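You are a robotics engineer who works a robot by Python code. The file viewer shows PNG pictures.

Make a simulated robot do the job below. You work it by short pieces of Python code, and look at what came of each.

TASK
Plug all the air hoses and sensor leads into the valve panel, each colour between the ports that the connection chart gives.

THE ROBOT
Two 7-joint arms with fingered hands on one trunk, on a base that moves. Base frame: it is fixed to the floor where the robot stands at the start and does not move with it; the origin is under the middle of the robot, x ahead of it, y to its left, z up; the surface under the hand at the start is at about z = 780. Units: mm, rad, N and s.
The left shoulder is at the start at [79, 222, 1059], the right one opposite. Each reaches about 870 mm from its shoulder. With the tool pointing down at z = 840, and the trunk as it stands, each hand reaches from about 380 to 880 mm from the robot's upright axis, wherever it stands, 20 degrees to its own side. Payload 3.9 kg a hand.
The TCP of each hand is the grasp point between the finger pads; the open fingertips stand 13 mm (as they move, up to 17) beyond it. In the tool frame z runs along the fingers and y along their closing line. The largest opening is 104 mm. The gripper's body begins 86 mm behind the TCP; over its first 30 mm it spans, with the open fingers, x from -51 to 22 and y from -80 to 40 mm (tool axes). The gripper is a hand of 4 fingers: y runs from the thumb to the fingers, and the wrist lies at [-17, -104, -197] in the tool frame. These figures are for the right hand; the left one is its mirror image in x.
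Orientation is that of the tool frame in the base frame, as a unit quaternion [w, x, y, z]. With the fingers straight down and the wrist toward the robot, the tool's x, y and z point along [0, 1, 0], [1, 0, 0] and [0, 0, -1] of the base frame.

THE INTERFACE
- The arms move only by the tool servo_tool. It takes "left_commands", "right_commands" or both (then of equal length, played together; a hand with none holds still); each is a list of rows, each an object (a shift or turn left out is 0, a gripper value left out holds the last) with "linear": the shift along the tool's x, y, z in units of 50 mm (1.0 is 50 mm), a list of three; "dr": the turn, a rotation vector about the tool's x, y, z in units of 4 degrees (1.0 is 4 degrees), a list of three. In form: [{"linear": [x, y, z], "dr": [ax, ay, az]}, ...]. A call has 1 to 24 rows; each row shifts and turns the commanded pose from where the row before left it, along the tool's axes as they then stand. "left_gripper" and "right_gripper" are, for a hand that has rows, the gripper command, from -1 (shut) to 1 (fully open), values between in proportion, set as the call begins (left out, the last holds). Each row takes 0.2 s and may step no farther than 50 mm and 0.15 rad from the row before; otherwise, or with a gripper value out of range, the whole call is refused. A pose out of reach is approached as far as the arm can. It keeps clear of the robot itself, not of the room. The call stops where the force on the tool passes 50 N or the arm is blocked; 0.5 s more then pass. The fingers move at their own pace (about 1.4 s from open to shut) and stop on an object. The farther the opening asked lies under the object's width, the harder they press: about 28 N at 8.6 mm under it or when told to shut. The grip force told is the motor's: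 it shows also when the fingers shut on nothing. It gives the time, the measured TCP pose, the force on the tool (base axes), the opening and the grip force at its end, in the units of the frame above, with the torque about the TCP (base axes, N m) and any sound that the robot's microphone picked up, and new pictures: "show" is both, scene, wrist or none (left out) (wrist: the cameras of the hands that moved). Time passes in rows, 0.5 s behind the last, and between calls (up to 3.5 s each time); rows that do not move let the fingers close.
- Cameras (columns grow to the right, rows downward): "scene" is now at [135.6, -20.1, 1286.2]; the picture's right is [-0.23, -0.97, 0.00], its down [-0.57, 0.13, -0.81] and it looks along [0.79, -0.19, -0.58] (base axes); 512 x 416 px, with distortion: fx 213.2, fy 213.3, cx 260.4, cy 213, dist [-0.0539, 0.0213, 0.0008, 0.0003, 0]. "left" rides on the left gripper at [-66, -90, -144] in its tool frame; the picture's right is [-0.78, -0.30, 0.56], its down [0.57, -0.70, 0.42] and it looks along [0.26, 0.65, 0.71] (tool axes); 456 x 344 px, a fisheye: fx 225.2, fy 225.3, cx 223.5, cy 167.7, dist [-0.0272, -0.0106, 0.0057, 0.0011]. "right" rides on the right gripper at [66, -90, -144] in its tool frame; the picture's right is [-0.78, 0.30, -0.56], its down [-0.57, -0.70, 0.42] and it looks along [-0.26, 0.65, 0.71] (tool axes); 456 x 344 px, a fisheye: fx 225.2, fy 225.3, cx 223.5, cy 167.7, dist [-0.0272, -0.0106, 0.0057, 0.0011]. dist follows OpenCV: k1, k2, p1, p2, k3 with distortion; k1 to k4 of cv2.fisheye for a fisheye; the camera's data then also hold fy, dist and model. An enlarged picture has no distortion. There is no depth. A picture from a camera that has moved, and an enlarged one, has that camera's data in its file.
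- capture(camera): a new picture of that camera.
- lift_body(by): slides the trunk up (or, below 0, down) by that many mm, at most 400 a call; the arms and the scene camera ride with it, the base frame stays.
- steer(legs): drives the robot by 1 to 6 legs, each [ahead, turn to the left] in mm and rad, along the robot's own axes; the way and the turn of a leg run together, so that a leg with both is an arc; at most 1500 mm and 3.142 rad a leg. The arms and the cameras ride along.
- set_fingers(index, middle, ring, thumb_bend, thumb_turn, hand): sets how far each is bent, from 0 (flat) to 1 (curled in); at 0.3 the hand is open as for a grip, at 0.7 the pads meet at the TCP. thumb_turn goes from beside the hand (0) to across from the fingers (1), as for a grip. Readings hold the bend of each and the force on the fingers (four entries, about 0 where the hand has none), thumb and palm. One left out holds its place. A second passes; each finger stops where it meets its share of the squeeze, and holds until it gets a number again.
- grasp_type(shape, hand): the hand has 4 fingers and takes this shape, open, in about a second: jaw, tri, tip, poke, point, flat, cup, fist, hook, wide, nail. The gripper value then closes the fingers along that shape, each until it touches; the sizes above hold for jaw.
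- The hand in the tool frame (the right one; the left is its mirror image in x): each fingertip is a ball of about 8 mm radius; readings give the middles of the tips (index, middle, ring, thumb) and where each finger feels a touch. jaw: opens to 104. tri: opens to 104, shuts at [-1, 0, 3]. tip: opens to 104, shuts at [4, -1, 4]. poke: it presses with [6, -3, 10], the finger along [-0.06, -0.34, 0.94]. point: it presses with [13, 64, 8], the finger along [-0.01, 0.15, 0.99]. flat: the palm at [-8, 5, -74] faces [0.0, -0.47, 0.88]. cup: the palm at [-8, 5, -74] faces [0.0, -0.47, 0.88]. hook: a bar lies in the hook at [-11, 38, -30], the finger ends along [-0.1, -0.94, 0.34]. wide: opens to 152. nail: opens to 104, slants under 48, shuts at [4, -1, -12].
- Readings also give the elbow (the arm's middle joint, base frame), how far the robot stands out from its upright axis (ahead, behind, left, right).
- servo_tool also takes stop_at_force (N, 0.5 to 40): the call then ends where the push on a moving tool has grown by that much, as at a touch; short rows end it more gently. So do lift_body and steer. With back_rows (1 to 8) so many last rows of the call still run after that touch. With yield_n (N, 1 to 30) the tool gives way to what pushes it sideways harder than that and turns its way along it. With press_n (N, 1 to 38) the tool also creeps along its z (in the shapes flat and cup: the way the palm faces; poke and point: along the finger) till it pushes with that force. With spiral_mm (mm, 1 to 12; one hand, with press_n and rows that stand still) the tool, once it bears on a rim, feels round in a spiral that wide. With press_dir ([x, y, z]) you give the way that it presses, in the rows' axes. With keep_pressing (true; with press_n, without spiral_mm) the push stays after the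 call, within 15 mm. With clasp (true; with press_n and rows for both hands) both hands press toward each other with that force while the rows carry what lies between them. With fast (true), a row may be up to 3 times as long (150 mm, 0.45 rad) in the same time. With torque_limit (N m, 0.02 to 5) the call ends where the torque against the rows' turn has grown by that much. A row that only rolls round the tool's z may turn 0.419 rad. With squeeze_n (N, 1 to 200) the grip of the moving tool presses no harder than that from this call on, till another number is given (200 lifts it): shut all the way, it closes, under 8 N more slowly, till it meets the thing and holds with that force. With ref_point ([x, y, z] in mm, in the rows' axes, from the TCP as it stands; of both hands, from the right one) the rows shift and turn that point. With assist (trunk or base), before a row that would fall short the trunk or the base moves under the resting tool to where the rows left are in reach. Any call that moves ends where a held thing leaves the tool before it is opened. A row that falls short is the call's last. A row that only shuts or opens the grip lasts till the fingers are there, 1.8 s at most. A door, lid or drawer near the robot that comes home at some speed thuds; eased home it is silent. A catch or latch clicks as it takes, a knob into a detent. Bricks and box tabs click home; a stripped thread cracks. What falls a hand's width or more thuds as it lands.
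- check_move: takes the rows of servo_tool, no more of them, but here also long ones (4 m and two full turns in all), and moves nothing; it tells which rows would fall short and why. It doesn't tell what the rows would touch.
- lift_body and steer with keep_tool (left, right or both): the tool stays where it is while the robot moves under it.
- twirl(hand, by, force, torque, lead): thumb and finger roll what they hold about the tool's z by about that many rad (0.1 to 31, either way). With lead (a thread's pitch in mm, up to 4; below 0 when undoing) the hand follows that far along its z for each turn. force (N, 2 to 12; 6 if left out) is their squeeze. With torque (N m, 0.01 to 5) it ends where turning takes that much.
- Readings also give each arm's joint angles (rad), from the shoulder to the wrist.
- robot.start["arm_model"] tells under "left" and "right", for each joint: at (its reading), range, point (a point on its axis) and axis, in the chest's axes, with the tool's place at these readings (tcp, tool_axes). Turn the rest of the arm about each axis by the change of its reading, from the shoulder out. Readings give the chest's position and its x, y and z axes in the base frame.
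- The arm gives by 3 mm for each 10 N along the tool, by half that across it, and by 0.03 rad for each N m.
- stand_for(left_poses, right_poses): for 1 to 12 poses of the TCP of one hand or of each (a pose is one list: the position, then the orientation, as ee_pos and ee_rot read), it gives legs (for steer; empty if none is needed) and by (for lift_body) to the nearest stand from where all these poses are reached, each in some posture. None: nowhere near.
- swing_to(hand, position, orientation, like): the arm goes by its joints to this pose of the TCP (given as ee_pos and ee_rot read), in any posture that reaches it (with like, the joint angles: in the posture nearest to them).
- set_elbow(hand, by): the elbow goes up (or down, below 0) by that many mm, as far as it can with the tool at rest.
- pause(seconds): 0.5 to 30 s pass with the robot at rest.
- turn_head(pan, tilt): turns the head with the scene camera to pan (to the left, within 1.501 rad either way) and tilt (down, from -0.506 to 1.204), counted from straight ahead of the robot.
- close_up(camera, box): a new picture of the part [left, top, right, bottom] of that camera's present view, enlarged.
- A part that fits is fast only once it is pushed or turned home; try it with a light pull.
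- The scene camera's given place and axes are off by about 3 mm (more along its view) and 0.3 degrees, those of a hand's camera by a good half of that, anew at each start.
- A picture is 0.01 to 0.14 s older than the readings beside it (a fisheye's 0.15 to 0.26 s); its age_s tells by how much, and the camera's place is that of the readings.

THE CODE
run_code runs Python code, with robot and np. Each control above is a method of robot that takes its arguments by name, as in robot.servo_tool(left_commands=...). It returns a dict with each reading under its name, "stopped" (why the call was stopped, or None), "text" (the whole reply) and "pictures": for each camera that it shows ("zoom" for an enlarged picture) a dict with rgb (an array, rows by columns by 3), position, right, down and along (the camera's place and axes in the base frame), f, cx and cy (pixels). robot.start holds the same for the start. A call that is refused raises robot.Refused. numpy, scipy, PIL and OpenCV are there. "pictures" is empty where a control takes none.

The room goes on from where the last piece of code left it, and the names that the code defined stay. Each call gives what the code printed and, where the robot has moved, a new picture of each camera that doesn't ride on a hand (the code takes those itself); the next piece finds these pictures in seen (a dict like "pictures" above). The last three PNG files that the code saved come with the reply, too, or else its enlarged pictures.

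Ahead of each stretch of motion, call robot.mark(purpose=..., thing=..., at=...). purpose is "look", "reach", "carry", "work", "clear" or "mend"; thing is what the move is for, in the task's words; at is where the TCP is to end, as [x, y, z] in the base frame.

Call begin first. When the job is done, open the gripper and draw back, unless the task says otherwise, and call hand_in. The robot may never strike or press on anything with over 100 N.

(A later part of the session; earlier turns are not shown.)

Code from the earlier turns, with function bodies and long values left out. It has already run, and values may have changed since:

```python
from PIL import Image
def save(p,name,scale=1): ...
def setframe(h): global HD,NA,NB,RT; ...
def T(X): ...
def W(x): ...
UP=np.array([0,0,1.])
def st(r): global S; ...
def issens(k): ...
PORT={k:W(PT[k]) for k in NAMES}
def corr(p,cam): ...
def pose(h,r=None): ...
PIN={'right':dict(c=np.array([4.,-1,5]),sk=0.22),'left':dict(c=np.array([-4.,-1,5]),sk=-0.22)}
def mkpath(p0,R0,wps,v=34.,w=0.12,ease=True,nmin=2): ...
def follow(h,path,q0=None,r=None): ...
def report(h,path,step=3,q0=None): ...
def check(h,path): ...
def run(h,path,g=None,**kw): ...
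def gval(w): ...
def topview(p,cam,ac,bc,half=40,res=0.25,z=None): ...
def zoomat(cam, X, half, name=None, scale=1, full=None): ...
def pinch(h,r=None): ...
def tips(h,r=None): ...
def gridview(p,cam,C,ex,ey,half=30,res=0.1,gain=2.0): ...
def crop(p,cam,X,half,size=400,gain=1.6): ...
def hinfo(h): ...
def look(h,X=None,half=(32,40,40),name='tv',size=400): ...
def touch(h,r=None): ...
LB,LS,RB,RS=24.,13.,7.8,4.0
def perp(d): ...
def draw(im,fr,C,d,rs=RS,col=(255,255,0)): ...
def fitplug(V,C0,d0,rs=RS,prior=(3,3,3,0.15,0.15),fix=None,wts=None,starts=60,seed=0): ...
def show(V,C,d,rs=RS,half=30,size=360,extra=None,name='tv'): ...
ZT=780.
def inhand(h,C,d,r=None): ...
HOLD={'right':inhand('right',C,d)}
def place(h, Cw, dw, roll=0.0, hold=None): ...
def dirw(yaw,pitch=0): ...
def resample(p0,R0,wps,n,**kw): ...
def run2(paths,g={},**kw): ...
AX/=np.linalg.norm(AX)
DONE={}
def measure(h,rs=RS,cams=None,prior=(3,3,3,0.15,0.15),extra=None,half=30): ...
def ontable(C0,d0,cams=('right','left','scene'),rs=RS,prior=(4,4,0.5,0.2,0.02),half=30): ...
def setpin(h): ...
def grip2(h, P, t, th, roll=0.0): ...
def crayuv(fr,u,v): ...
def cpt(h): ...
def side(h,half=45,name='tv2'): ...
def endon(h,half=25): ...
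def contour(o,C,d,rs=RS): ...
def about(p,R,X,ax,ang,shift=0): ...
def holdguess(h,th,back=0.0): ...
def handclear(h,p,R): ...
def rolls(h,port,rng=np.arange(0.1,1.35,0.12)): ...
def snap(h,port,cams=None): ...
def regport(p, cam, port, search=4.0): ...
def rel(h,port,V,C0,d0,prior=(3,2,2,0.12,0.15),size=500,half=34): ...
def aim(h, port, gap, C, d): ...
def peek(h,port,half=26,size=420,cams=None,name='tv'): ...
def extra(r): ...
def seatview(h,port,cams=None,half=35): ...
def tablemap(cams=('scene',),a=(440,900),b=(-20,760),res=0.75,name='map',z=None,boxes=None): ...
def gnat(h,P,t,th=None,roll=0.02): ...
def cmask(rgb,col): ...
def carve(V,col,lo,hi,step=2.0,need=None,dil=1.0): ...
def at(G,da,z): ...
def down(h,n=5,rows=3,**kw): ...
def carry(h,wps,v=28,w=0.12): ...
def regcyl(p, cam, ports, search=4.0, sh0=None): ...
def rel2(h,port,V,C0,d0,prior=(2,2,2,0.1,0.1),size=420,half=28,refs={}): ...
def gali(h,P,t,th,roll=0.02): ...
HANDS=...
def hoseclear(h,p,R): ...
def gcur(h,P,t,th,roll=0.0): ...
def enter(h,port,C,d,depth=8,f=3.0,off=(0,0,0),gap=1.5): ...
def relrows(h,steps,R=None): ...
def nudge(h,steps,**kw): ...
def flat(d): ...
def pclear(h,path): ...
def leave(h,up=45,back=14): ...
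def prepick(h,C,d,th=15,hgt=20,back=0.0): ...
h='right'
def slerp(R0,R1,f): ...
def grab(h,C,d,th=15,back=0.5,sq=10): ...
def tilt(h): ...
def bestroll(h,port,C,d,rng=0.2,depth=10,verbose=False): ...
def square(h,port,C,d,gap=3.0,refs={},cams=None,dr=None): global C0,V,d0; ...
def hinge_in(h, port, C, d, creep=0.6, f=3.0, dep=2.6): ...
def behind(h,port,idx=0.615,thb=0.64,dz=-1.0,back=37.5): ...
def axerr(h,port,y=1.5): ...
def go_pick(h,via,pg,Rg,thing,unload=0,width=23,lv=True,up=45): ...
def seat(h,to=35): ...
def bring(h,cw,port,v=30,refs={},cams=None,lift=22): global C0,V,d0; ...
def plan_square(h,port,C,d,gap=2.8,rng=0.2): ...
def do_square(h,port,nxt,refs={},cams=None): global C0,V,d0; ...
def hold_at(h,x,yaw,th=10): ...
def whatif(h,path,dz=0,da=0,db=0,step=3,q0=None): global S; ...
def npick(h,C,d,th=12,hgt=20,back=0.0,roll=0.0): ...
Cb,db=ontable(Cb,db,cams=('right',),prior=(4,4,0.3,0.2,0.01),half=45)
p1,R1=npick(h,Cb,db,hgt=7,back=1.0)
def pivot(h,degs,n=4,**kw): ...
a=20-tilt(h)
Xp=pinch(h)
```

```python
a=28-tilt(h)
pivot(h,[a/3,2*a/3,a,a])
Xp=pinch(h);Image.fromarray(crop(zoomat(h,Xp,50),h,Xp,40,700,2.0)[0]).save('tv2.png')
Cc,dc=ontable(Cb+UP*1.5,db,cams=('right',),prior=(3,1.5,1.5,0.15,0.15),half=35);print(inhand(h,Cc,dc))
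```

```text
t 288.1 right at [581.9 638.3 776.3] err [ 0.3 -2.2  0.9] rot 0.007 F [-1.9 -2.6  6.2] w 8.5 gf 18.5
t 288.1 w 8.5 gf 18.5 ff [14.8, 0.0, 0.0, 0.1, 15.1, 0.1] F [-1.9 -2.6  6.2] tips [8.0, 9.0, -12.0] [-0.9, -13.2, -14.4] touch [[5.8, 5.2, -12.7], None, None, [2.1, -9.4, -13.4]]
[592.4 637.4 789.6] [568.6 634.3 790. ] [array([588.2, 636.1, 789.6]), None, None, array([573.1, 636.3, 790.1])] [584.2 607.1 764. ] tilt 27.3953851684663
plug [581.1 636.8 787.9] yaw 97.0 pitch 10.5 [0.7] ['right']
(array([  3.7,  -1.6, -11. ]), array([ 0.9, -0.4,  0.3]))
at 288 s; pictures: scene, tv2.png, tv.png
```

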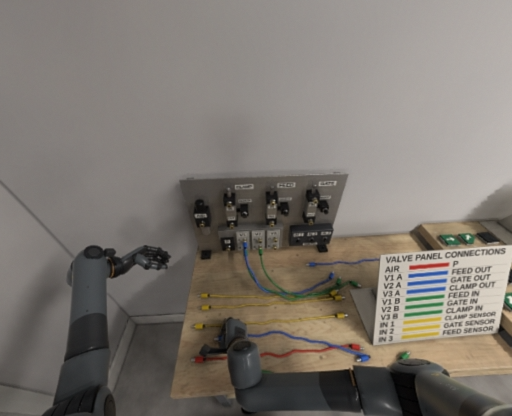

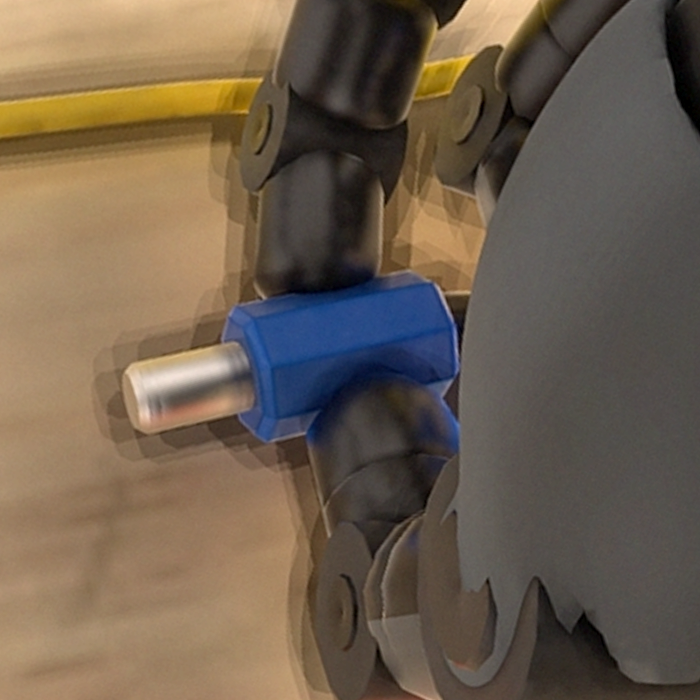

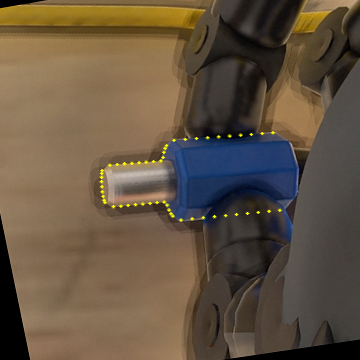

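```python
st(robot.set_fingers(hand=h,thumb_turn=0.935));hinfo(h);print(S[h+'_bend'])
ft=np.array(S[h+'_fingertips']);HOLD[h]=holdguess(h,np.radians(18),0.0);p,R=pose(h)
Cc,dc=ontable(p+R@HOLD[h][0],R@HOLD[h][1],cams=('right',),prior=(3,1.5,1.5,0.2,0.15),half=35);print(np.round(inhand(h,Cc,dc),3).tolist(),HOLD[h])
Xp=pinch(h);Image.fromarray(crop(zoomat(h,Xp,50),h,Xp,40,700,2.0)[0]).save('tv2.png')
```

```text
t 289.0 w 9.3 gf 15.7 ff [16.2, 0.0, 0.1, 0.1, 14.8, 0.0] F [ 1.4 -1.6  5.2] tips [7.6, 10.4, -11.7] [8.2, -13.2, -13.1] touch [[8.4, 4.9, -12.3], None, None, [8.6, -10.6, -12.4]]
[0.75, 1.0, 1.0, 0.5, 0.96]
plug [581.7 639.9 789.1] yaw 74.8 pitch 1.7 [0.8] ['right']
[[7.21, -2.345, -10.918], [0.906, 0.005, 0.423]] (array([  7.7,  -1.4, -11.7]), array([1. , 0. , 0.3]))
at 289 s; pictures: scene, tv.png, tv2.png
```

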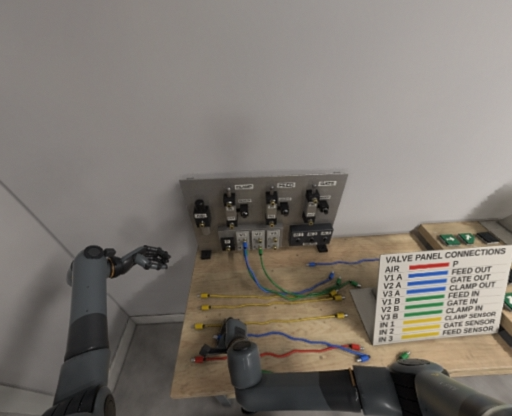

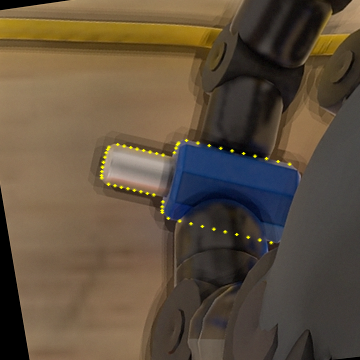

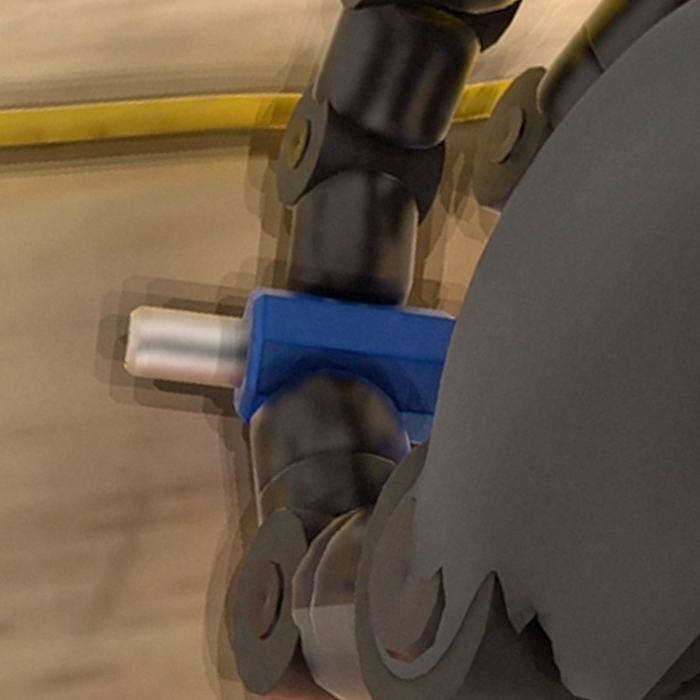

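```python
HANDS_TIP=list(HANDS)
HANDS_NAIL=[((9,26,-17),10),((11,34,-36),10),((12,28,-65),13),((-33,28,-27),10),((-31,0,-27),10),((-11,30,-22),10),((-38,22,-68),13),((-13,-5,-95),36),((8,-33,-19),11),((3,-47,-45),14),((0,-50,-70),18),((68,-95,-150),17),((-17,-60,-140),42),((-36,26,-48),10),((-11,28,-45),10)]
HANDS=HANDS_NAIL
HOLD[h]=(np.array([7.4,-1.8,-11.2]),np.array([0.925,0.0,0.38]));PIN[h]['sk']=0
rolls(h,'V2 A',np.arange(0.3,1.6,0.1))
X=T(PORT['V2 A'])
cw=[((605,625,835),62,0.15),((715,540,895),25,0.7),((803,497,896),5,1.12),((X[0]-37,X[1],X[2]+1.0),0,1.24)]
p,R=pose(h);w=[place(h,W(x),dirw(y),r_) for x,y,r_ in cw];pa=mkpath(p,R,[(p+UP*22,R)]+w,v=30);print(len(pa),pclear(h,pa));f=report(h,pa,0);print(check(h,pa))
```

```text
0.3 [ 873.  538. 1063.] (12.2, 'V3 A/1')
0.4 [ 873.  521. 1066.] (10.6, 'V3 A/1')
0.5 [ 873.  503. 1068.] (9.7, 'V3 A/1')
0.6 [ 873.  485. 1068.] (9.4, 'V3 A/1')
0.7 [ 873.  468. 1067.] (-3.9, 'FEED IN/11')
0.8 [ 873.  450. 1063.] (-7.5, 'FEED IN/11')
0.9 [ 873.  433. 1058.] (1.5, 'FEED IN/11')
1.0 [ 873.  417. 1051.] (3.4, 'FEED SENSOR/11')
1.1 [ 873.  401. 1042.] (-6.2, 'FEED SENSOR/11')
1.2 [ 873.  386. 1032.] (-5.1, 'FEED SENSOR/11')
1.3 [ 873.  373. 1021.] (0.0, 'V2 B/5')
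1.4 [ 873.  360. 1008.] (-2.4, 'V2 B/5')
1.5 [873. 349. 994.] (-4.3, 'V2 B/5')
18 ((7.4, 'V2 B/0'), 17)
17 [842. 506. 886.] [ 0.43  0.18 -0.4   1.38  0.69 -1.17  2.31] e0.0 {'chart': (153, 'fore'), 'table': 73, 'panel': 16, 'elb': array([ 413.,  283., 1049.])}
min chart (153, 'fore') table 9 panel 16 maxerr 0.0
every row is in reach
at 289 s; pictures: scene
```

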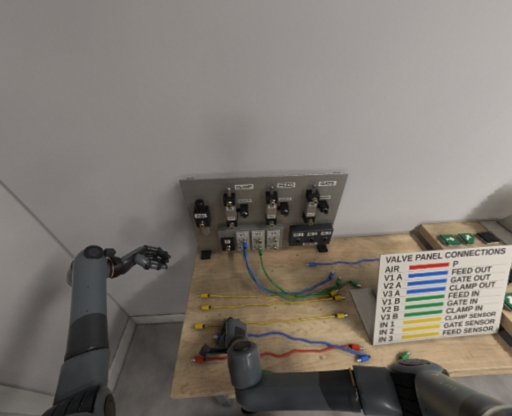

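```python
cw=[((605,625,835),62,0.1),((715,540,900),25,0.3),((803,497,898),5,0.47),((X[0]-37,X[1],X[2]),0,0.5)]
C,d=bring(h,cw,'V2 A');nxt=plan_square(h,'V2 A',C,d)
def depth_off(h,C,d):
    c,dl=inhand(h,C,d);ft=np.array(S[h+'_fingertips']);m=(ft[0]+ft[3])/2;y=ft[0]-ft[3];y-=dl*(y@dl);y/=np.linalg.norm(y);n=np.cross(dl,y);n*=np.sign(n[2])
    print('plug centre from the pinch: along %.1f, outward %.1f'%((c-m)@dl,(c-m)@n))
depth_off(h,C,d)
```

```text
t 292.7 right at [841.8 496.6 876. ] err [-0.4 -1.9 -2.3] rot 0.008 F [ 0.  -1.1 -0.5] w 7.7 gf 16.0
t 292.7 w 7.7 gf 16.0 ff [16.2, 0.0, 0.0, 0.1, 16.1, 0.0] F [ 0.  -1.1 -0.5] tips [8.1, 7.6, -12.3] [6.9, -14.4, -13.9] touch [[7.1, 3.7, -11.1], None, None, [7.8, -11.1, -12.7]]
right cyl [ 2.4 -0.6  0.5] 0.80 ring [ 2.  -0.8  0.4] 1.28 True
left cyl [-1.  -0.2 -0.4] 0.88 ring [-1.3 -0.3 -0.4] 0.68 True
axis [0.989 0.008 0.148] hold [ 4.8 -4.7 -9.9] [ 0.963 -0.084  0.255] [0.8 0.6] tip-port [-14.5   1.9   0.8]
roll -0.0 (12.0, 'box450/11') cam [ 886.7  498.7 1065.9]
plug centre from the pinch: along -1.7, outward 3.9
at 293 s; pictures: scene, tv.png
```

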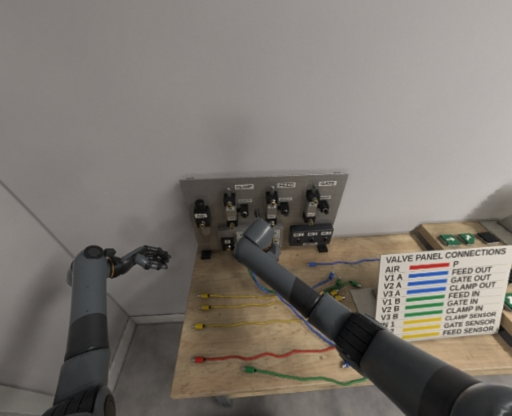

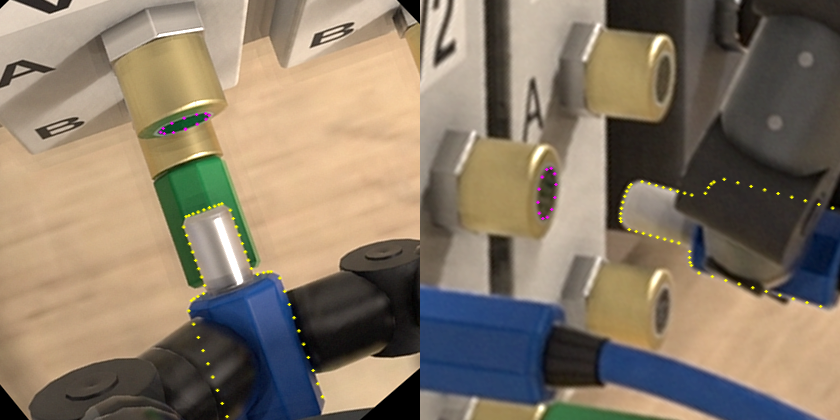

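```python
C,d=do_square(h,'V2 A',nxt);depth_off(h,C,d)
```

```text
t 294.0 right at [850.7 497.2 878.5] err [-0.8  2.2 -0.6] rot 0.010 F [ 0.5 -0.3  0.3] w 7.7 gf 15.9
t 294.0 w 7.7 gf 15.9 ff [16.2, 0.1, 0.0, 0.0, 16.3, 0.1] F [ 0.5 -0.3  0.3] tips [8.1, 7.6, -12.3] [6.9, -14.4, -13.9] touch [[7.0, 4.3, -11.8], None, None, [7.3, -10.5, -12.0]]
right cyl [ 2.  -1.5 -0. ] 0.87 ring [ 1.2  2.1 -0.1] 0.44 False
left cyl [-0.3  0.1 -0.5] 0.87 ring [-0.8 -0.  -0.7] 0.60 True
axis [1.    0.    0.024] hold [  6.5  -4.1 -10.9] [ 0.967 -0.092  0.238] [0.8 0.5] tip-port [-2.4  0.9  0.9]
plug centre from the pinch: along -0.4, outward 2.4
at 294 s; pictures: scene, tv.png
```

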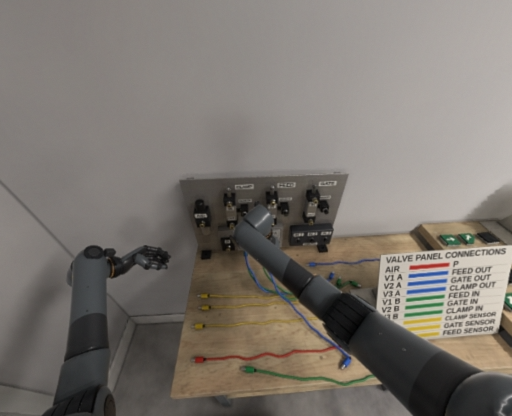

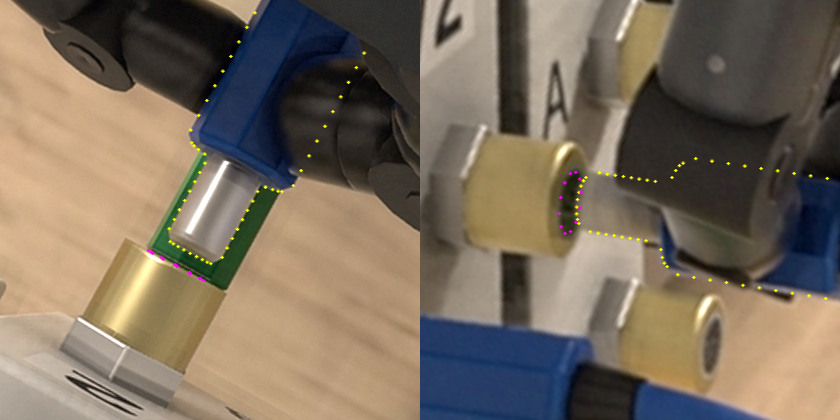

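```python
pe,Re=enter(h,'V2 A',C,d,depth=6,f=5,off=(0,0,-0.2),gap=1.6)
seatview(h,'V2 A')
```

```text
t 295.9 right at [858.2 495.6 877.7] err [-0.6 -0.9 -0.4] rot 0.007 F [-4.2  0.3 -0.2] w 7.7 gf 16.4
[]
t 295.9 w 7.7 gf 16.4 ff [16.4, 0.0, 0.0, 0.1, 16.4, 0.0] F [-4.2  0.3 -0.2] tips [8.1, 7.6, -12.3] [6.1, -14.8, -13.7] touch [[6.7, 3.7, -11.6], None, None, [6.2, -11.2, -12.5]]
went 5.424215995925646
at 296 s; pictures: scene, tv.png
```

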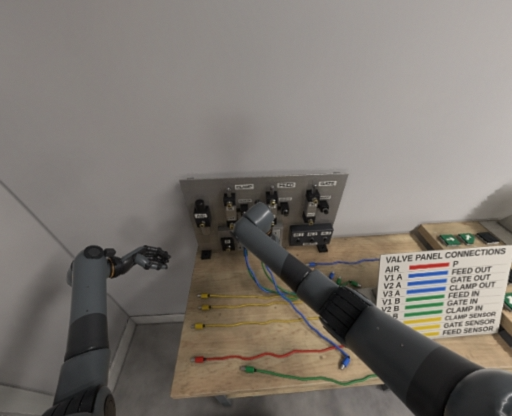

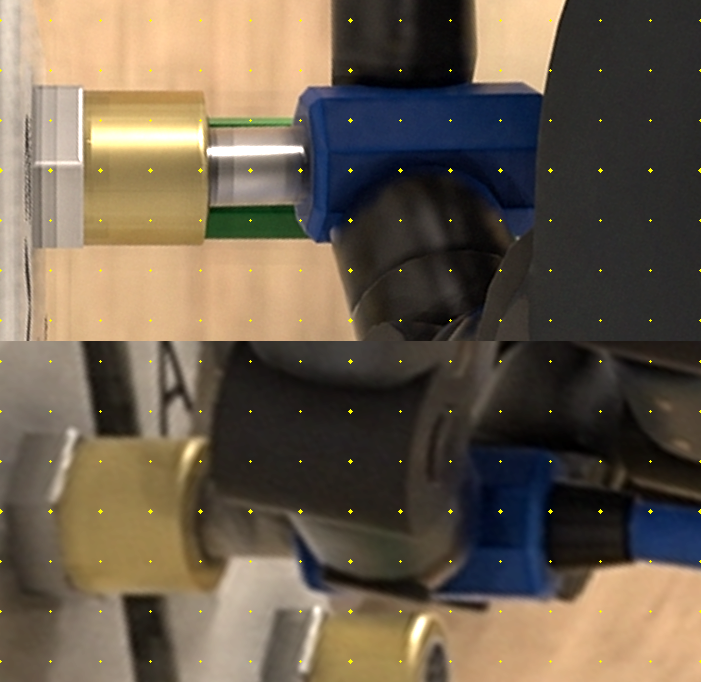

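```python
ty=T(-pose(h)[1][:,1]);ty[0]=0;ty/=np.linalg.norm(ty);A1=np.array([1.,0,0])
r=nudge(h,[A1*2.5+ty*0.5,A1*2.5+ty*0.5,A1*2.5+ty*0.3,A1*2.5,A1*2.5],stop_at_force=18)
seatview(h,'V2 A')
```

```text
moved [7.6 0.  0.6] cpt [867.  488.2 891.9] []
t 297.2 w 7.8 gf 16.2 ff [16.9, 0.0, 0.0, 0.1, 15.3, 0.0] F [-14.5  -1.9   0.3] tips [8.3, 9.5, -11.2] [4.0, -13.8, -12.6] touch [[6.8, 4.6, -12.8], None, None, [4.9, -10.5, -13.7]]
at 297 s; pictures: scene, tv.png
```

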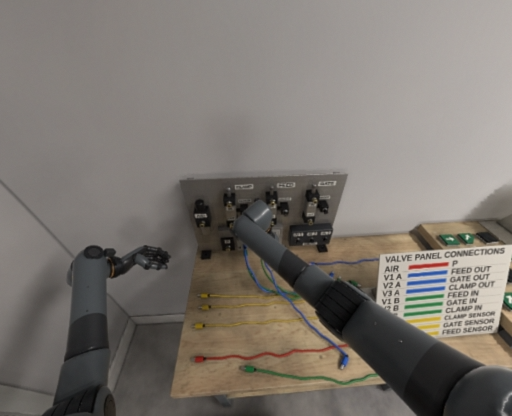

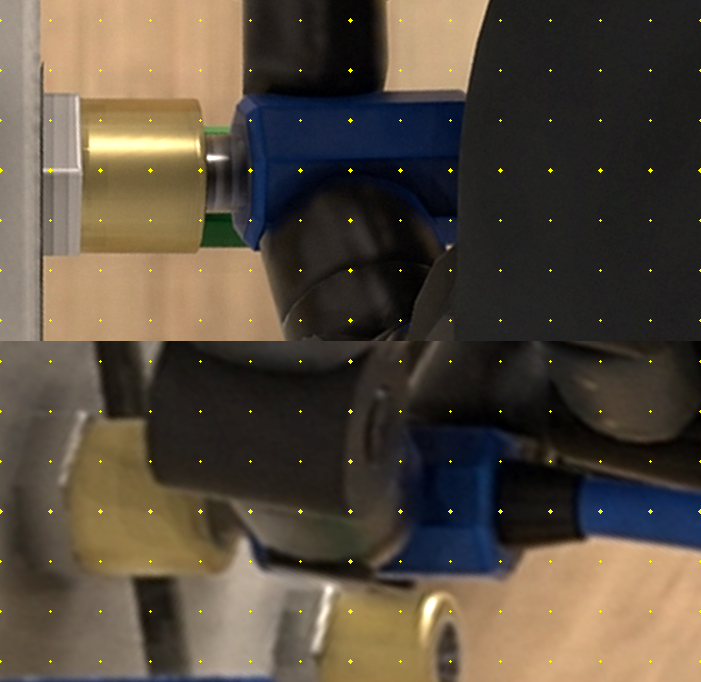

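```python
r=nudge(h,[A1*2.5,A1*2.5,A1*1.5],stop_at_force=12)
seatview(h,'V2 A')
```

```text
moved [9.2 1.8 1. ] cpt [875.2 490.6 889.5] ['heard: snap']
t 298.2 w 7.9 gf 16.4 ff [17.2, 0.1, 0.0, 0.0, 15.3, 0.1] F [-14.8  -1.9  -0.9] tips [8.3, 9.5, -11.2] [3.2, -14.0, -13.2] touch [[7.0, 3.5, -12.3], None, None, [4.0, -9.6, -13.3]]
at 298 s; pictures: scene, tv.png
```

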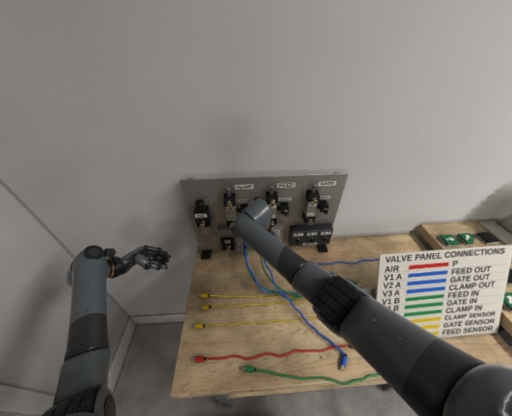

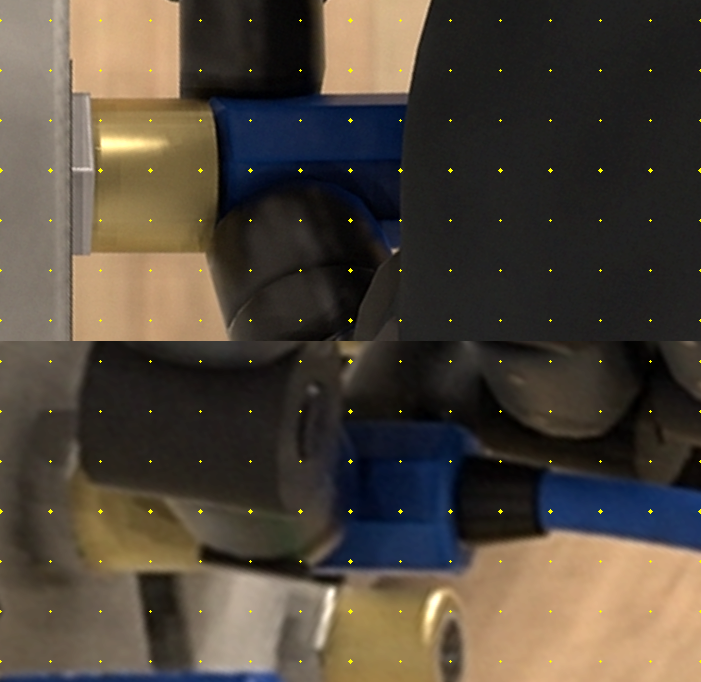

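```python
DONE['V2 A']='b3'
tablemap(['scene'],(400,800),(40,760),0.7)
```

```text
at 298 s; pictures: map.png
```

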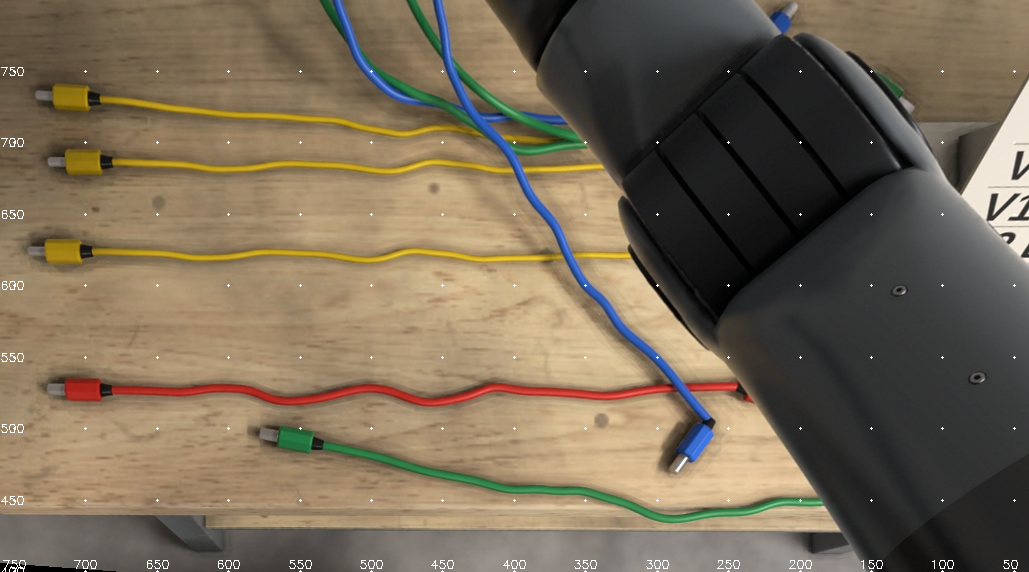

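```python
Cb,db=ontable(W([492,554,ZT+7.5]),dirw(78),cams=('scene',))
pg,Rg=npick(h,Cb,db,th=6,hgt=22)
p0,R0=pose(h);lv=leave(h,50)
via=[(W([700,520,930]),slerp(R0,Rg,0.4)),(pg+UP*50+NA*25,Rg)]
pa=mkpath(p0,R0,lv+via+[(pg,Rg),(pg-UP*21,Rg)]);print(len(pa),pclear(h,pa));f=report(h,pa,3);print(check(h,pa))
rolls(h,'V3 B',np.arange(0.0,1.6,0.1))
```

```text
plug [491.9 553.2 787.5] yaw 79.1 pitch -0.0 [0.7] ['scene']
18 ((-1.5, 'box450/11'), 1)
0 [867. 490. 893.] [ 0.84  0.02 -0.58  0.92  0.29 -1.57  2.43] e0.0 {'chart': (198, 'fore'), 'table': 105, 'panel': -42, 'elb': array([ 497.,  352., 1120.])}
3 [812. 484. 928.] [ 0.64  0.09 -0.61  1.36  0.2  -1.8   2.39] e0.0 {'chart': (187, 'fore'), 'table': 142, 'panel': 16, 'elb': array([ 461.,  320., 1081.])}
6 [712. 517. 930.] [ 0.46  0.18 -0.85  1.73  0.06 -1.91  2.26] e0.0 {'chart': (195, 'fore'), 'table': 149, 'panel': 135, 'elb': array([ 412.,  293., 1048.])}
9 [627. 535. 916.] [ 0.38  0.3  -1.13  1.95 -0.07 -1.92  2.13] e0.0 {'chart': (198, 'fore'), 'table': 141, 'panel': 217, 'elb': array([ 385.,  258., 1039.])}
12 [548. 548. 875.] [ 0.36  0.4  -1.44  2.   -0.23 -1.86  2.06] e0.0 {'chart': (203, 'fore'), 'table': 103, 'panel': 291, 'elb': array([ 372.,  232., 1041.])}
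15 [493. 550. 810.] [ 0.29  0.4  -1.61  1.88 -0.34 -1.76  2.16] e0.0 {'chart': (219, 'fore'), 'table': 37, 'panel': 346, 'elb': array([ 348.,  229., 1033.])}
17 [491. 550. 776.] [ 0.28  0.39 -1.64  1.77 -0.35 -1.68  2.21] e0.0 {'chart': (222, 'fore'), 'table': 4, 'panel': 348, 'elb': array([ 344.,  234., 1031.])}
min chart (186, 'fore') table 4 panel -42 maxerr 0.0
every row is in reach
0.0 [903. 522. 997.] (-10.4, 'V2 A/10')
0.1 [ 903.  506. 1005.] (-3.1, 'V2 A/10')
0.2 [ 902.  490. 1011.] (1.2, 'V2 A/9')
0.3 [ 902.  473. 1016.] (-13.8, 'box450/11')
0.4 [ 902.  456. 1019.] (-17.0, 'box450/11')
0.5 [ 902.  438. 1020.] (-17.0, 'box450/11')
0.6 [ 902.  421. 1020.] (-14.2, 'box424/11')
0.7 [ 902.  403. 1017.] (-17.0, 'FEED SENSOR/11')
0.8 [ 902.  386. 1014.] (-14.5, 'box402/11')
0.9 [ 902.  370. 1008.] (2.2, 'box402/11')
1.0 [ 902.  354. 1001.] (1.6, 'V3 A/8')
1.1 [902. 338. 992.] (-3.6, 'box306/11')
1.2 [902. 324. 982.] (-17.0, 'box306/11')
1.3 [902. 311. 970.] (-17.0, 'GATE OUT/11')
1.4 [902. 299. 957.] (-16.3, 'box306/11')
1.5 [902. 289. 943.] (-2.3, 'box306/11')
at 298 s; pictures: scene, tv.png
```

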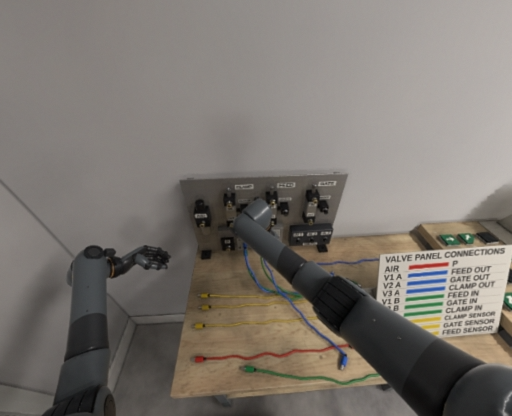

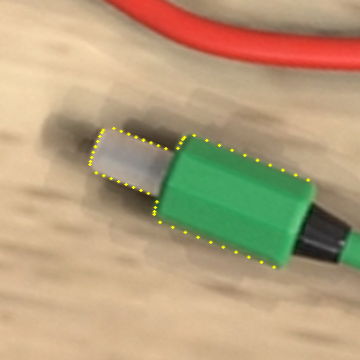

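```python
def leave(h,up=50,back=24):
    p,R=pose(h);u=-R[:,2];u=u-AX*(u@AX);u/=np.linalg.norm(u)
    return [(p-AX*back+u*5,R),(p-AX*back*2+u*up*0.8,R)]
p0,R0=pose(h);pa=mkpath(p0,R0,leave(h)+via+[(pg,Rg)]);print(pclear(h,pa))
go_pick(h,via,pg,Rg,'green hose, left plug',unload=7,width=23)
Cb,db=ontable(Cb,db,cams=('right',),prior=(4,4,0.3,0.2,0.01),half=45);print(tips(h)[[0,3]],S[h+'_shape'])
```

```text
((8.9, 'box450/11'), 1)
moved [-3.6 -0.2  0.9] cpt [869.3 489.1 897.4] []
t 299.0 w 7.9 gf 14.9 ff [15.9, 0.1, 0.0, 0.1, 14.7, 0.0] F [-1.1 -1.  -0.6] tips [8.3, 9.5, -11.2] [5.2, -13.8, -13.1] touch [[6.7, 4.4, -12.3], None, None, [5.5, -9.4, -13.0]]
t 304.1 right at [488.2 548.1 794.2] err [-2.7 -2.1 -2.6] rot 0.003 F [-0.3  0.   0.1] w 24.3 gf 0.1
t 304.1 w 24.3 gf 0.1 ff [0.1, 0.0, 0.0, 0.0, 0.0, 0.1] F [-0.3  0.   0.1] tips [8.5, 19.5, -12.9] [1.6, -19.7, -12.7] touch None
plug [490.1 555.9 787.5] yaw 79.1 pitch -0.0 [0.7] ['right']
[[508.4 545.  808.4]
 [470.9 558.2 806.5]] nail
at 304 s; pictures: scene, tv.png
```

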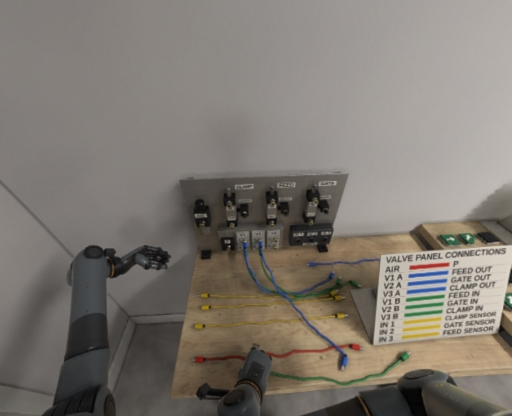

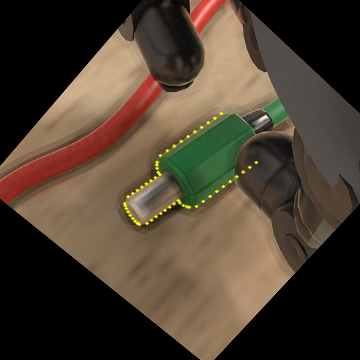

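```python
def ngrab(h,C,d,th=10,back=2.0,off=(0,0,0),sq=8,roll=0.0):
    p1,R1=npick(h,C,d,th=th,hgt=1.0,back=back,roll=roll);p1=p1+W(np.array(off,float))
    run(h,mkpath(*pose(h),[(p1,R1)],v=10,w=0.06))
    down(h,n=4,rows=2)
    if S[h+'_force'][2]<2: down(h,n=4,rows=3)
    down(h,n=4,rows=3,**{h+'_gripper':-1},squeeze_n=sq)
def own(h,name='tv2'):
    Xp=pinch(h);Image.fromarray(crop(zoomat(h,Xp,50),h,Xp,40,560,2.0)[0]).save(name+'.png')
ngrab(h,Cb,db,th=6,off=(-1.5,0,0));own(h)
```

```text
t 305.4 right at [490.  551.4 778.4] err [2.7 0.4 2.6] rot 0.003 F [-0.3  0.2  0.7] w 24.3 gf 0.0
t 306.3 w 23.6 gf 0.1 ff [0.0, 0.1, 0.1, 0.0, 1.5, 0.0] F [ 0.  -0.6  5.1] tips [8.5, 19.5, -12.9] [1.6, -19.7, -12.7] touch [None, None, None, [-0.1, -20.8, -5.1]]
 [510.6 550.1 790.6] [473.1 563.4 788.7] [None, None, None, array([471.9, 563. , 780.9])] [502.5 545.7 775.4]
t 308.4 w 14.8 gf 8.4 ff [3.4, 0.1, 0.0, 0.0, 3.5, 0.0] F [ 1.7 -2.1  3.7] tips [9.1, 15.8, -12.1] [1.2, -9.9, -14.1] touch [[6.8, 10.0, -12.1], None, None, [3.3, -2.9, -13.2]]
 [507.4 551.2 788.3] [481.  556.8 788.7] [array([501.2, 552.1, 787.9]), None, None, array([488.2, 555.3, 788.3])] [516.1 558.3 766.5]
at 308 s; pictures: scene, tv2.png
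```

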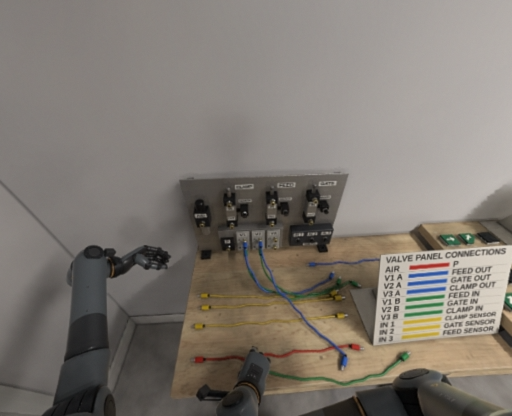

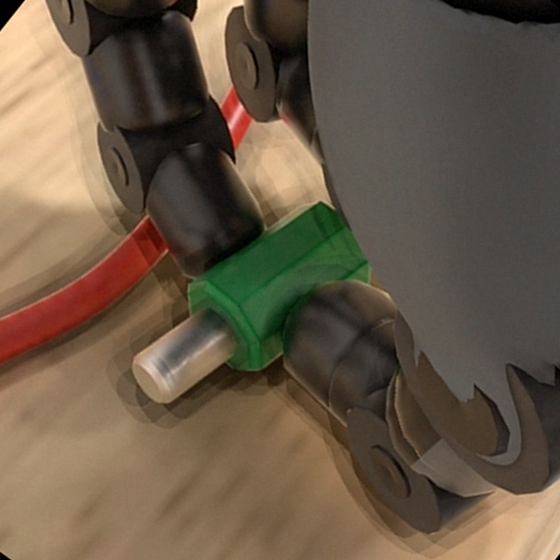

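```python
robot.mark(purpose='carry',thing='green hose plug to V3 B',at=(PORT['V3 B']-AX*42).tolist())
nudge(h,[(0,0,3),(-1,3,5),(-1,8,6),(0,8,4)],squeeze_n=24)
st(robot.set_fingers(hand=h,thumb_turn=0.885));hinfo(h);print(S[h+'_bend'])
HOLD[h]=holdguess(h,np.radians(8),1.0);p,R=pose(h)
Cc,dc=ontable(p+R@HOLD[h][0],R@HOLD[h][1],cams=('right',),prior=(3,1.5,1.0,0.2,0.1),half=35);print(np.round(inhand(h,Cc,dc),3).tolist(),np.round(HOLD[h],2).tolist())
own(h)
```

```text
moved [-2.9 20.2 17.5] cpt [501.1 600.6 829. ] []
t 309.6 w 12.0 gf 23.3 ff [18.6, 0.0, 0.0, 0.1, 18.6, 0.0] F [-0.4 -0.3  0.4] tips [8.1, 14.2, -13.6] [-0.8, -8.4, -15.2] touch [[6.8, 9.0, -13.4], None, None, [2.1, -4.7, -14.2]]
t 310.5 w 9.9 gf 16.4 ff [16.7, 0.0, 0.0, 0.1, 16.5, 0.0] F [0.4 0.  1. ] tips [7.7, 11.7, -12.5] [16.5, -11.4, -13.4] touch [[10.6, 8.4, -12.5], None, None, [15.2, -5.6, -14.4]]
[0.74, 1.0, 1.0, 0.53, 0.88]
plug [492.1 581.  805.1] yaw 31.2 pitch 1.9 [0.6] ['right']
[[11.809, 0.26, -11.889], [0.867, 0.494, 0.068]] [[12.93, 0.43, -12.11], [0.93, 0.35, 0.15]]
at 313 s; pictures: scene, tv.png, tv2.png
```

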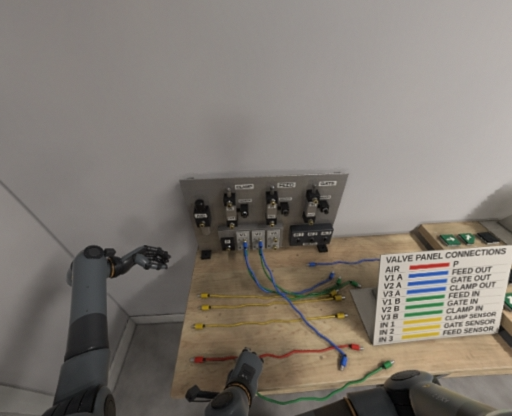

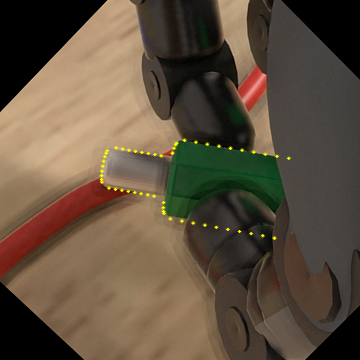

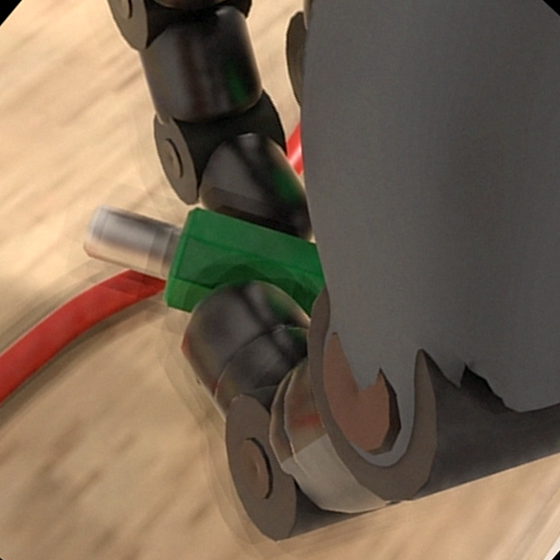

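```python
HOLD[h]=(np.array([11.9,0.3,-12.0]),np.array([0.88,0.465,0.09])/np.linalg.norm([0.88,0.465,0.09]));PIN[h]['sk']=-0.4
HANDS[8]=((14,-31,-19),11);HANDS[9]=((8,-46,-45),14)
rolls(h,'V3 B',np.arange(0.3,1.6,0.1))
X=T(PORT['V3 B'])
cw=[((560,660,860),35,0.1),((670,720,900),30,0.2),((740,560,935),12,0.6),((790,445,880),2,0.9),((X[0]-37,X[1],X[2]),0,0.95)]
p,R=pose(h);w=[place(h,W(x),dirw(y),r_) for x,y,r_ in cw];pa=mkpath(p,R,[(p+UP*22,R)]+w,v=32);print(len(pa),pclear(h,pa));f=report(h,pa,3);print(check(h,pa))
z=robot.close_up(camera='scene',box=[220,320,440,416])['pictures']['zoom'];save(z,'tv',2)
```

```text
0.3 [ 862.  497. 1010.] (3.9, 'box525/1')
0.4 [ 862.  481. 1015.] (3.9, 'box525/1')
0.5 [ 862.  463. 1019.] (3.9, 'box525/1')
0.6 [ 862.  446. 1021.] (3.9, 'box525/1')
0.7 [ 862.  428. 1022.] (3.9, 'box525/1')
0.8 [ 862.  411. 1020.] (2.3, 'FEED SENSOR/11')
0.9 [ 862.  393. 1017.] (2.9, 'FEED SENSOR/11')
1.0 [ 862.  376. 1012.] (3.9, 'box525/1')
1.1 [ 862.  360. 1005.] (3.9, 'box525/1')
1.2 [862. 344. 997.] (3.9, 'box525/1')
1.3 [862. 329. 987.] (3.9, 'box525/1')
1.4 [862. 316. 976.] (2.3, 'GATE OUT/11')
1.5 [862. 303. 964.] (2.7, 'GATE OUT/11')
22 ((21.9, 'V3 B/0'), 21)
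0 [487. 572. 810.] [ 0.35  0.33 -1.67  1.84 -0.3  -1.81  2.22] e0.0 {'chart': (210, 'fore'), 'table': 39, 'panel': 352, 'elb': array([ 364.,  249., 1031.])}
3 [537. 634. 841.] [ 0.44  0.17 -1.54  1.74 -0.16 -1.78  2.11] e0.0 {'chart': (207, 'fore'), 'table': 68, 'panel': 300, 'elb': array([ 393.,  299., 1036.])}
6 [614. 693. 868.] [ 0.59 -0.02 -1.37  1.49 -0.01 -1.7   2.03] e0.0 {'chart': (225, 'fore'), 'table': 94, 'panel': 222, 'elb': array([ 427.,  358., 1058.])}
9 [677. 705. 894.] [ 0.68 -0.08 -1.2   1.36  0.09 -1.63  2.  ] e0.0 {'chart': (233, 'fore'), 'table': 117, 'panel': 158, 'elb': array([ 448.,  380., 1077.])}
12 [712. 614. 917.] [ 0.53  0.15 -0.96  1.65  0.18 -1.62  1.99] e0.0 {'chart': (191, 'fore'), 'table': 131, 'panel': 125, 'elb': array([ 430.,  305., 1056.])}
15 [745. 520. 913.] [ 0.37  0.31 -0.7   1.77  0.34 -1.48  1.93] e0.0 {'chart': (190, 'fore'), 'table': 116, 'panel': 97, 'elb': array([ 395.,  249., 1044.])}
18 [781. 451. 867.] [ 0.3   0.36 -0.52  1.63  0.53 -1.22  1.81] e0.0 {'chart': (134, 'wrist'), 'table': 61, 'panel': 66, 'elb': array([ 376.,  227., 1042.])}
21 [835. 441. 833.] [ 0.44  0.31 -0.5   1.3   0.63 -1.06  1.72] e0.0 {'chart': (117, 'fore'), 'table': 25, 'panel': 14, 'elb': array([ 417.,  247., 1057.])}
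min chart (117, 'fore') table 25 panel 14 maxerr 0.0
every row is in reach
at 317 s; pictures: scene, tv.png
```

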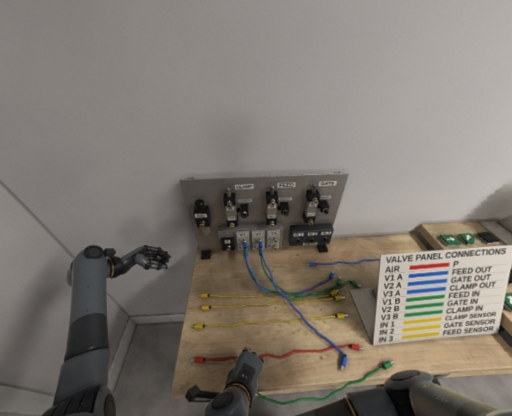

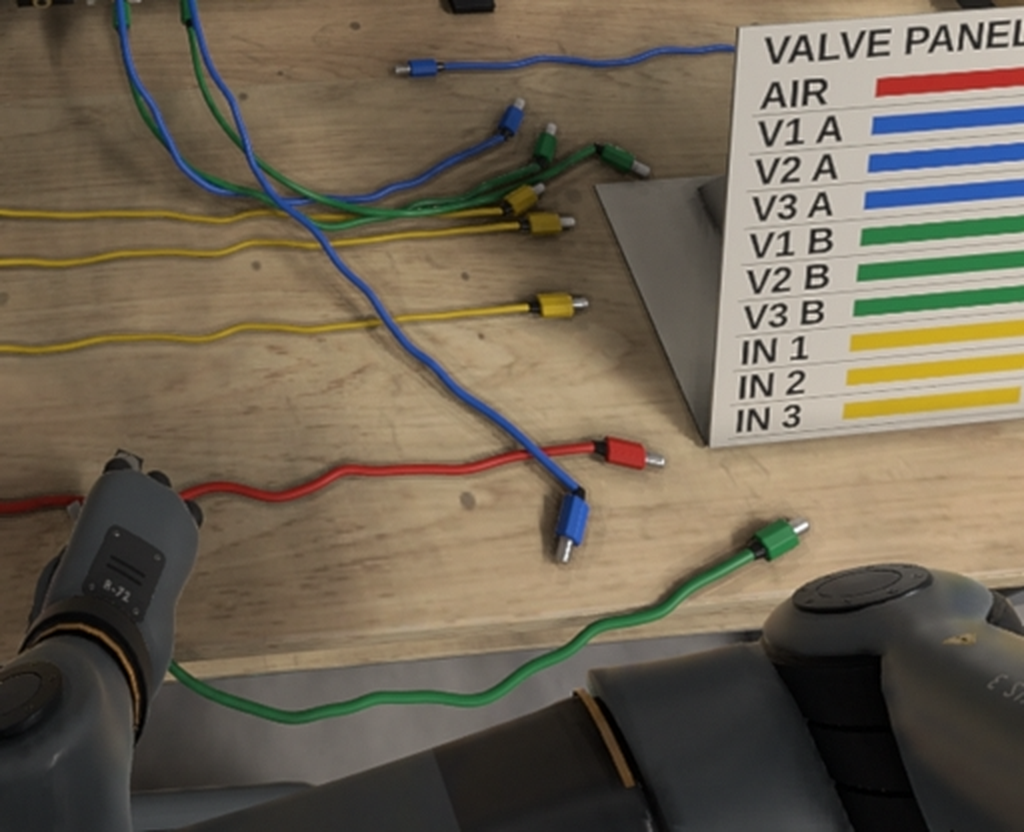

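```python
cw=[((545,675,850),40,0.3),((675,755,905),35,0.6),((745,570,940),12,0.7),((790,448,882),2,0.95),((X[0]-38,X[1],X[2]),0,1.02)]
C,d=bring(h,cw,'V3 B',v=32);depth_off(h,C,d);nxt=plan_square(h,'V3 B',C,d)
```

```text
t 321.8 right at [836.6 443.3 830.7] err [ 2.6  1.2 -3. ] rot 0.006 F [-0.  -0.3  0.3] w 9.1 gf 17.7
t 321.8 w 9.1 gf 17.7 ff [18.2, 0.1, 0.1, 0.0, 18.0, 0.1] F [-0.  -0.3  0.3] tips [8.2, 10.9, -13.9] [21.6, -10.6, -14.8] touch [[10.0, 7.1, -13.7], None, None, [18.5, -4.6, -15.5]]
right cyl [1.6 0.1 0.5] 0.56 ring [0.9 0.1 0.3] 0.36 False
left cyl [ 2.  -0.   1.5] 0.90 ring [-1.  -0.1 -0.5] 0.99 False
axis [ 0.971 -0.229 -0.07 ] hold [ 9.9  4.  -7.5] [ 0.786  0.614 -0.077] [0.5 0.5] tip-port [-10.7  -2.8 -10.7]
plug centre from the pinch: along -2.1, outward 6.4
roll -0.0 (-0.1, 'box285/2') cam [ 849.4  370.1 1016.3]
at 322 s; pictures: scene, tv.png
```

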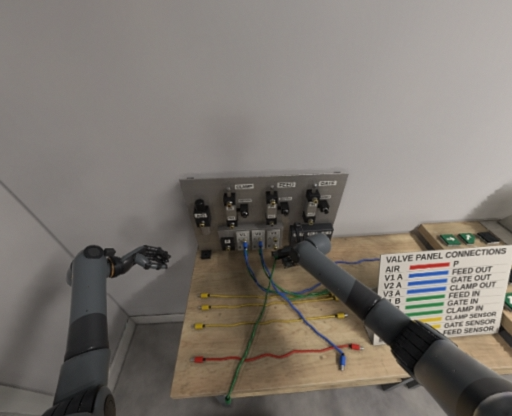

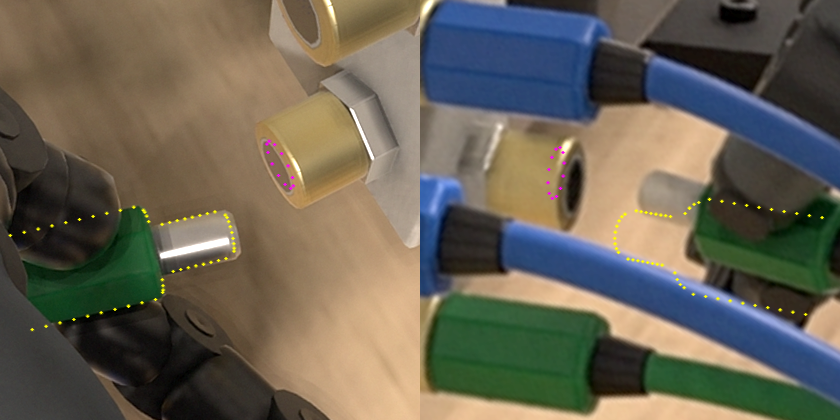

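```python
def rel3(h,port,V,C0,d0,prior=(2,2,2,0.1,0.1),size=420,half=28,refs={},mode={}):
    rs=3.0 if issens(port) else RS;V2={}
    for cam,p in V.items():
        q2,sh2,s2=regport(p,cam,port);q,sh,s=regcyl(p,cam,refs.get(cam,[port]),sh0=REG.get(cam))
        e=REG.get(cam,np.zeros(3));v=corr(p,cam)['position']-PORT[port];v/=np.linalg.norm(v);e=e-v*(e@v)
        use=(s2>0.45 and abs(v@AX)>0.15 and np.linalg.norm(sh2-e)<2.5) if cam not in mode else mode[cam]=='ring'
        V2['raw_'+cam]=q2 if use else q;print(cam,'cyl',T(sh),'%.2f'%s,'ring',T(sh2),'%.2f'%s2,'ring' if use else 'cyl')
    C,d,sc=fitplug(V2,C0,d0,rs=rs,prior=prior);show(V2,C,d,rs=rs,size=size,half=half,extra=PORT[port])
    c,dl=inhand(h,C,d);print('axis',np.array2string(T(d),precision=3),'hold',c,np.array2string(dl,precision=3),sc,'tip-port',T(C+25*d-PORT[port]));depth_off(h,C,d)
    return C,d
REG={'right':W([2.0,-0.8,0.3]),'left':W([-0.7,0,-0.5])}
rel2=rel3
def holdnow(h,th=10,k=1.35,along=-0.5):
    # guess from the fingertips: the plug rolls k times the skew of the pinch line
    sg=1 if h=='right' else -1;ft=np.array(S[h+'_fingertips'])*[sg,1,1];y=ft[0]-ft[3];sk=-np.arctan2(y[0],y[1])*k;t=np.radians(th)
    dl=np.array([np.cos(t)*np.cos(sk),np.cos(t)*np.sin(sk),np.sin(t)]);c=(ft[0]+ft[3])/2+along*dl+[0,0,1.0]
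    HOLD[h]=(c*[sg,1,1],dl*[sg,1,1]);PIN[h]['sk']=-sk*sg;return HOLD[h]
st(robot.set_fingers(hand=h,thumb_turn=0.915));hinfo(h);print(S[h+'_bend'],holdnow(h,5))
V,C0,d0=snap(h,'V3 B');C,d=rel3(h,'V3 B',V,C0,d0,prior=(3,3,3,0.2,0.15),half=34);nxt=plan_square(h,'V3 B',C,d)
```

```text
t 325.8 w 9.1 gf 21.4 ff [21.2, 0.0, 0.0, 0.0, 21.3, 0.0] F [ 0.5 -0.1  0.3] tips [8.4, 11.8, -13.6] [16.4, -12.0, -13.5] touch [[8.5, 8.4, -13.7], None, None, [13.3, -6.6, -14.5]]
[0.74, 1.0, 1.0, 0.53, 0.89] (array([ 11.9,  -0.3, -12.6]), array([0.9, 0.4, 0.1]))
right cyl [ 1.6 -0.2  0.4] 0.55 ring [ 1.  -0.1  0.2] 0.34 cyl
left cyl [-0.8  0.2 -0.9] 0.87 ring [-1.1 -0.  -0.7] 1.03 ring
axis [ 0.955 -0.102  0.28 ] hold [  9.5   0.1 -11.2] [ 0.946  0.286 -0.152] [0.5 0.5] tip-port [-13.9  -1.2   2.6]
plug centre from the pinch: along -3.0, outward 1.9
roll -0.0 (-4.2, 'IN 1/7') cam [ 902.8  375.  1005.7]
at 326 s; pictures: scene, tv.png
```

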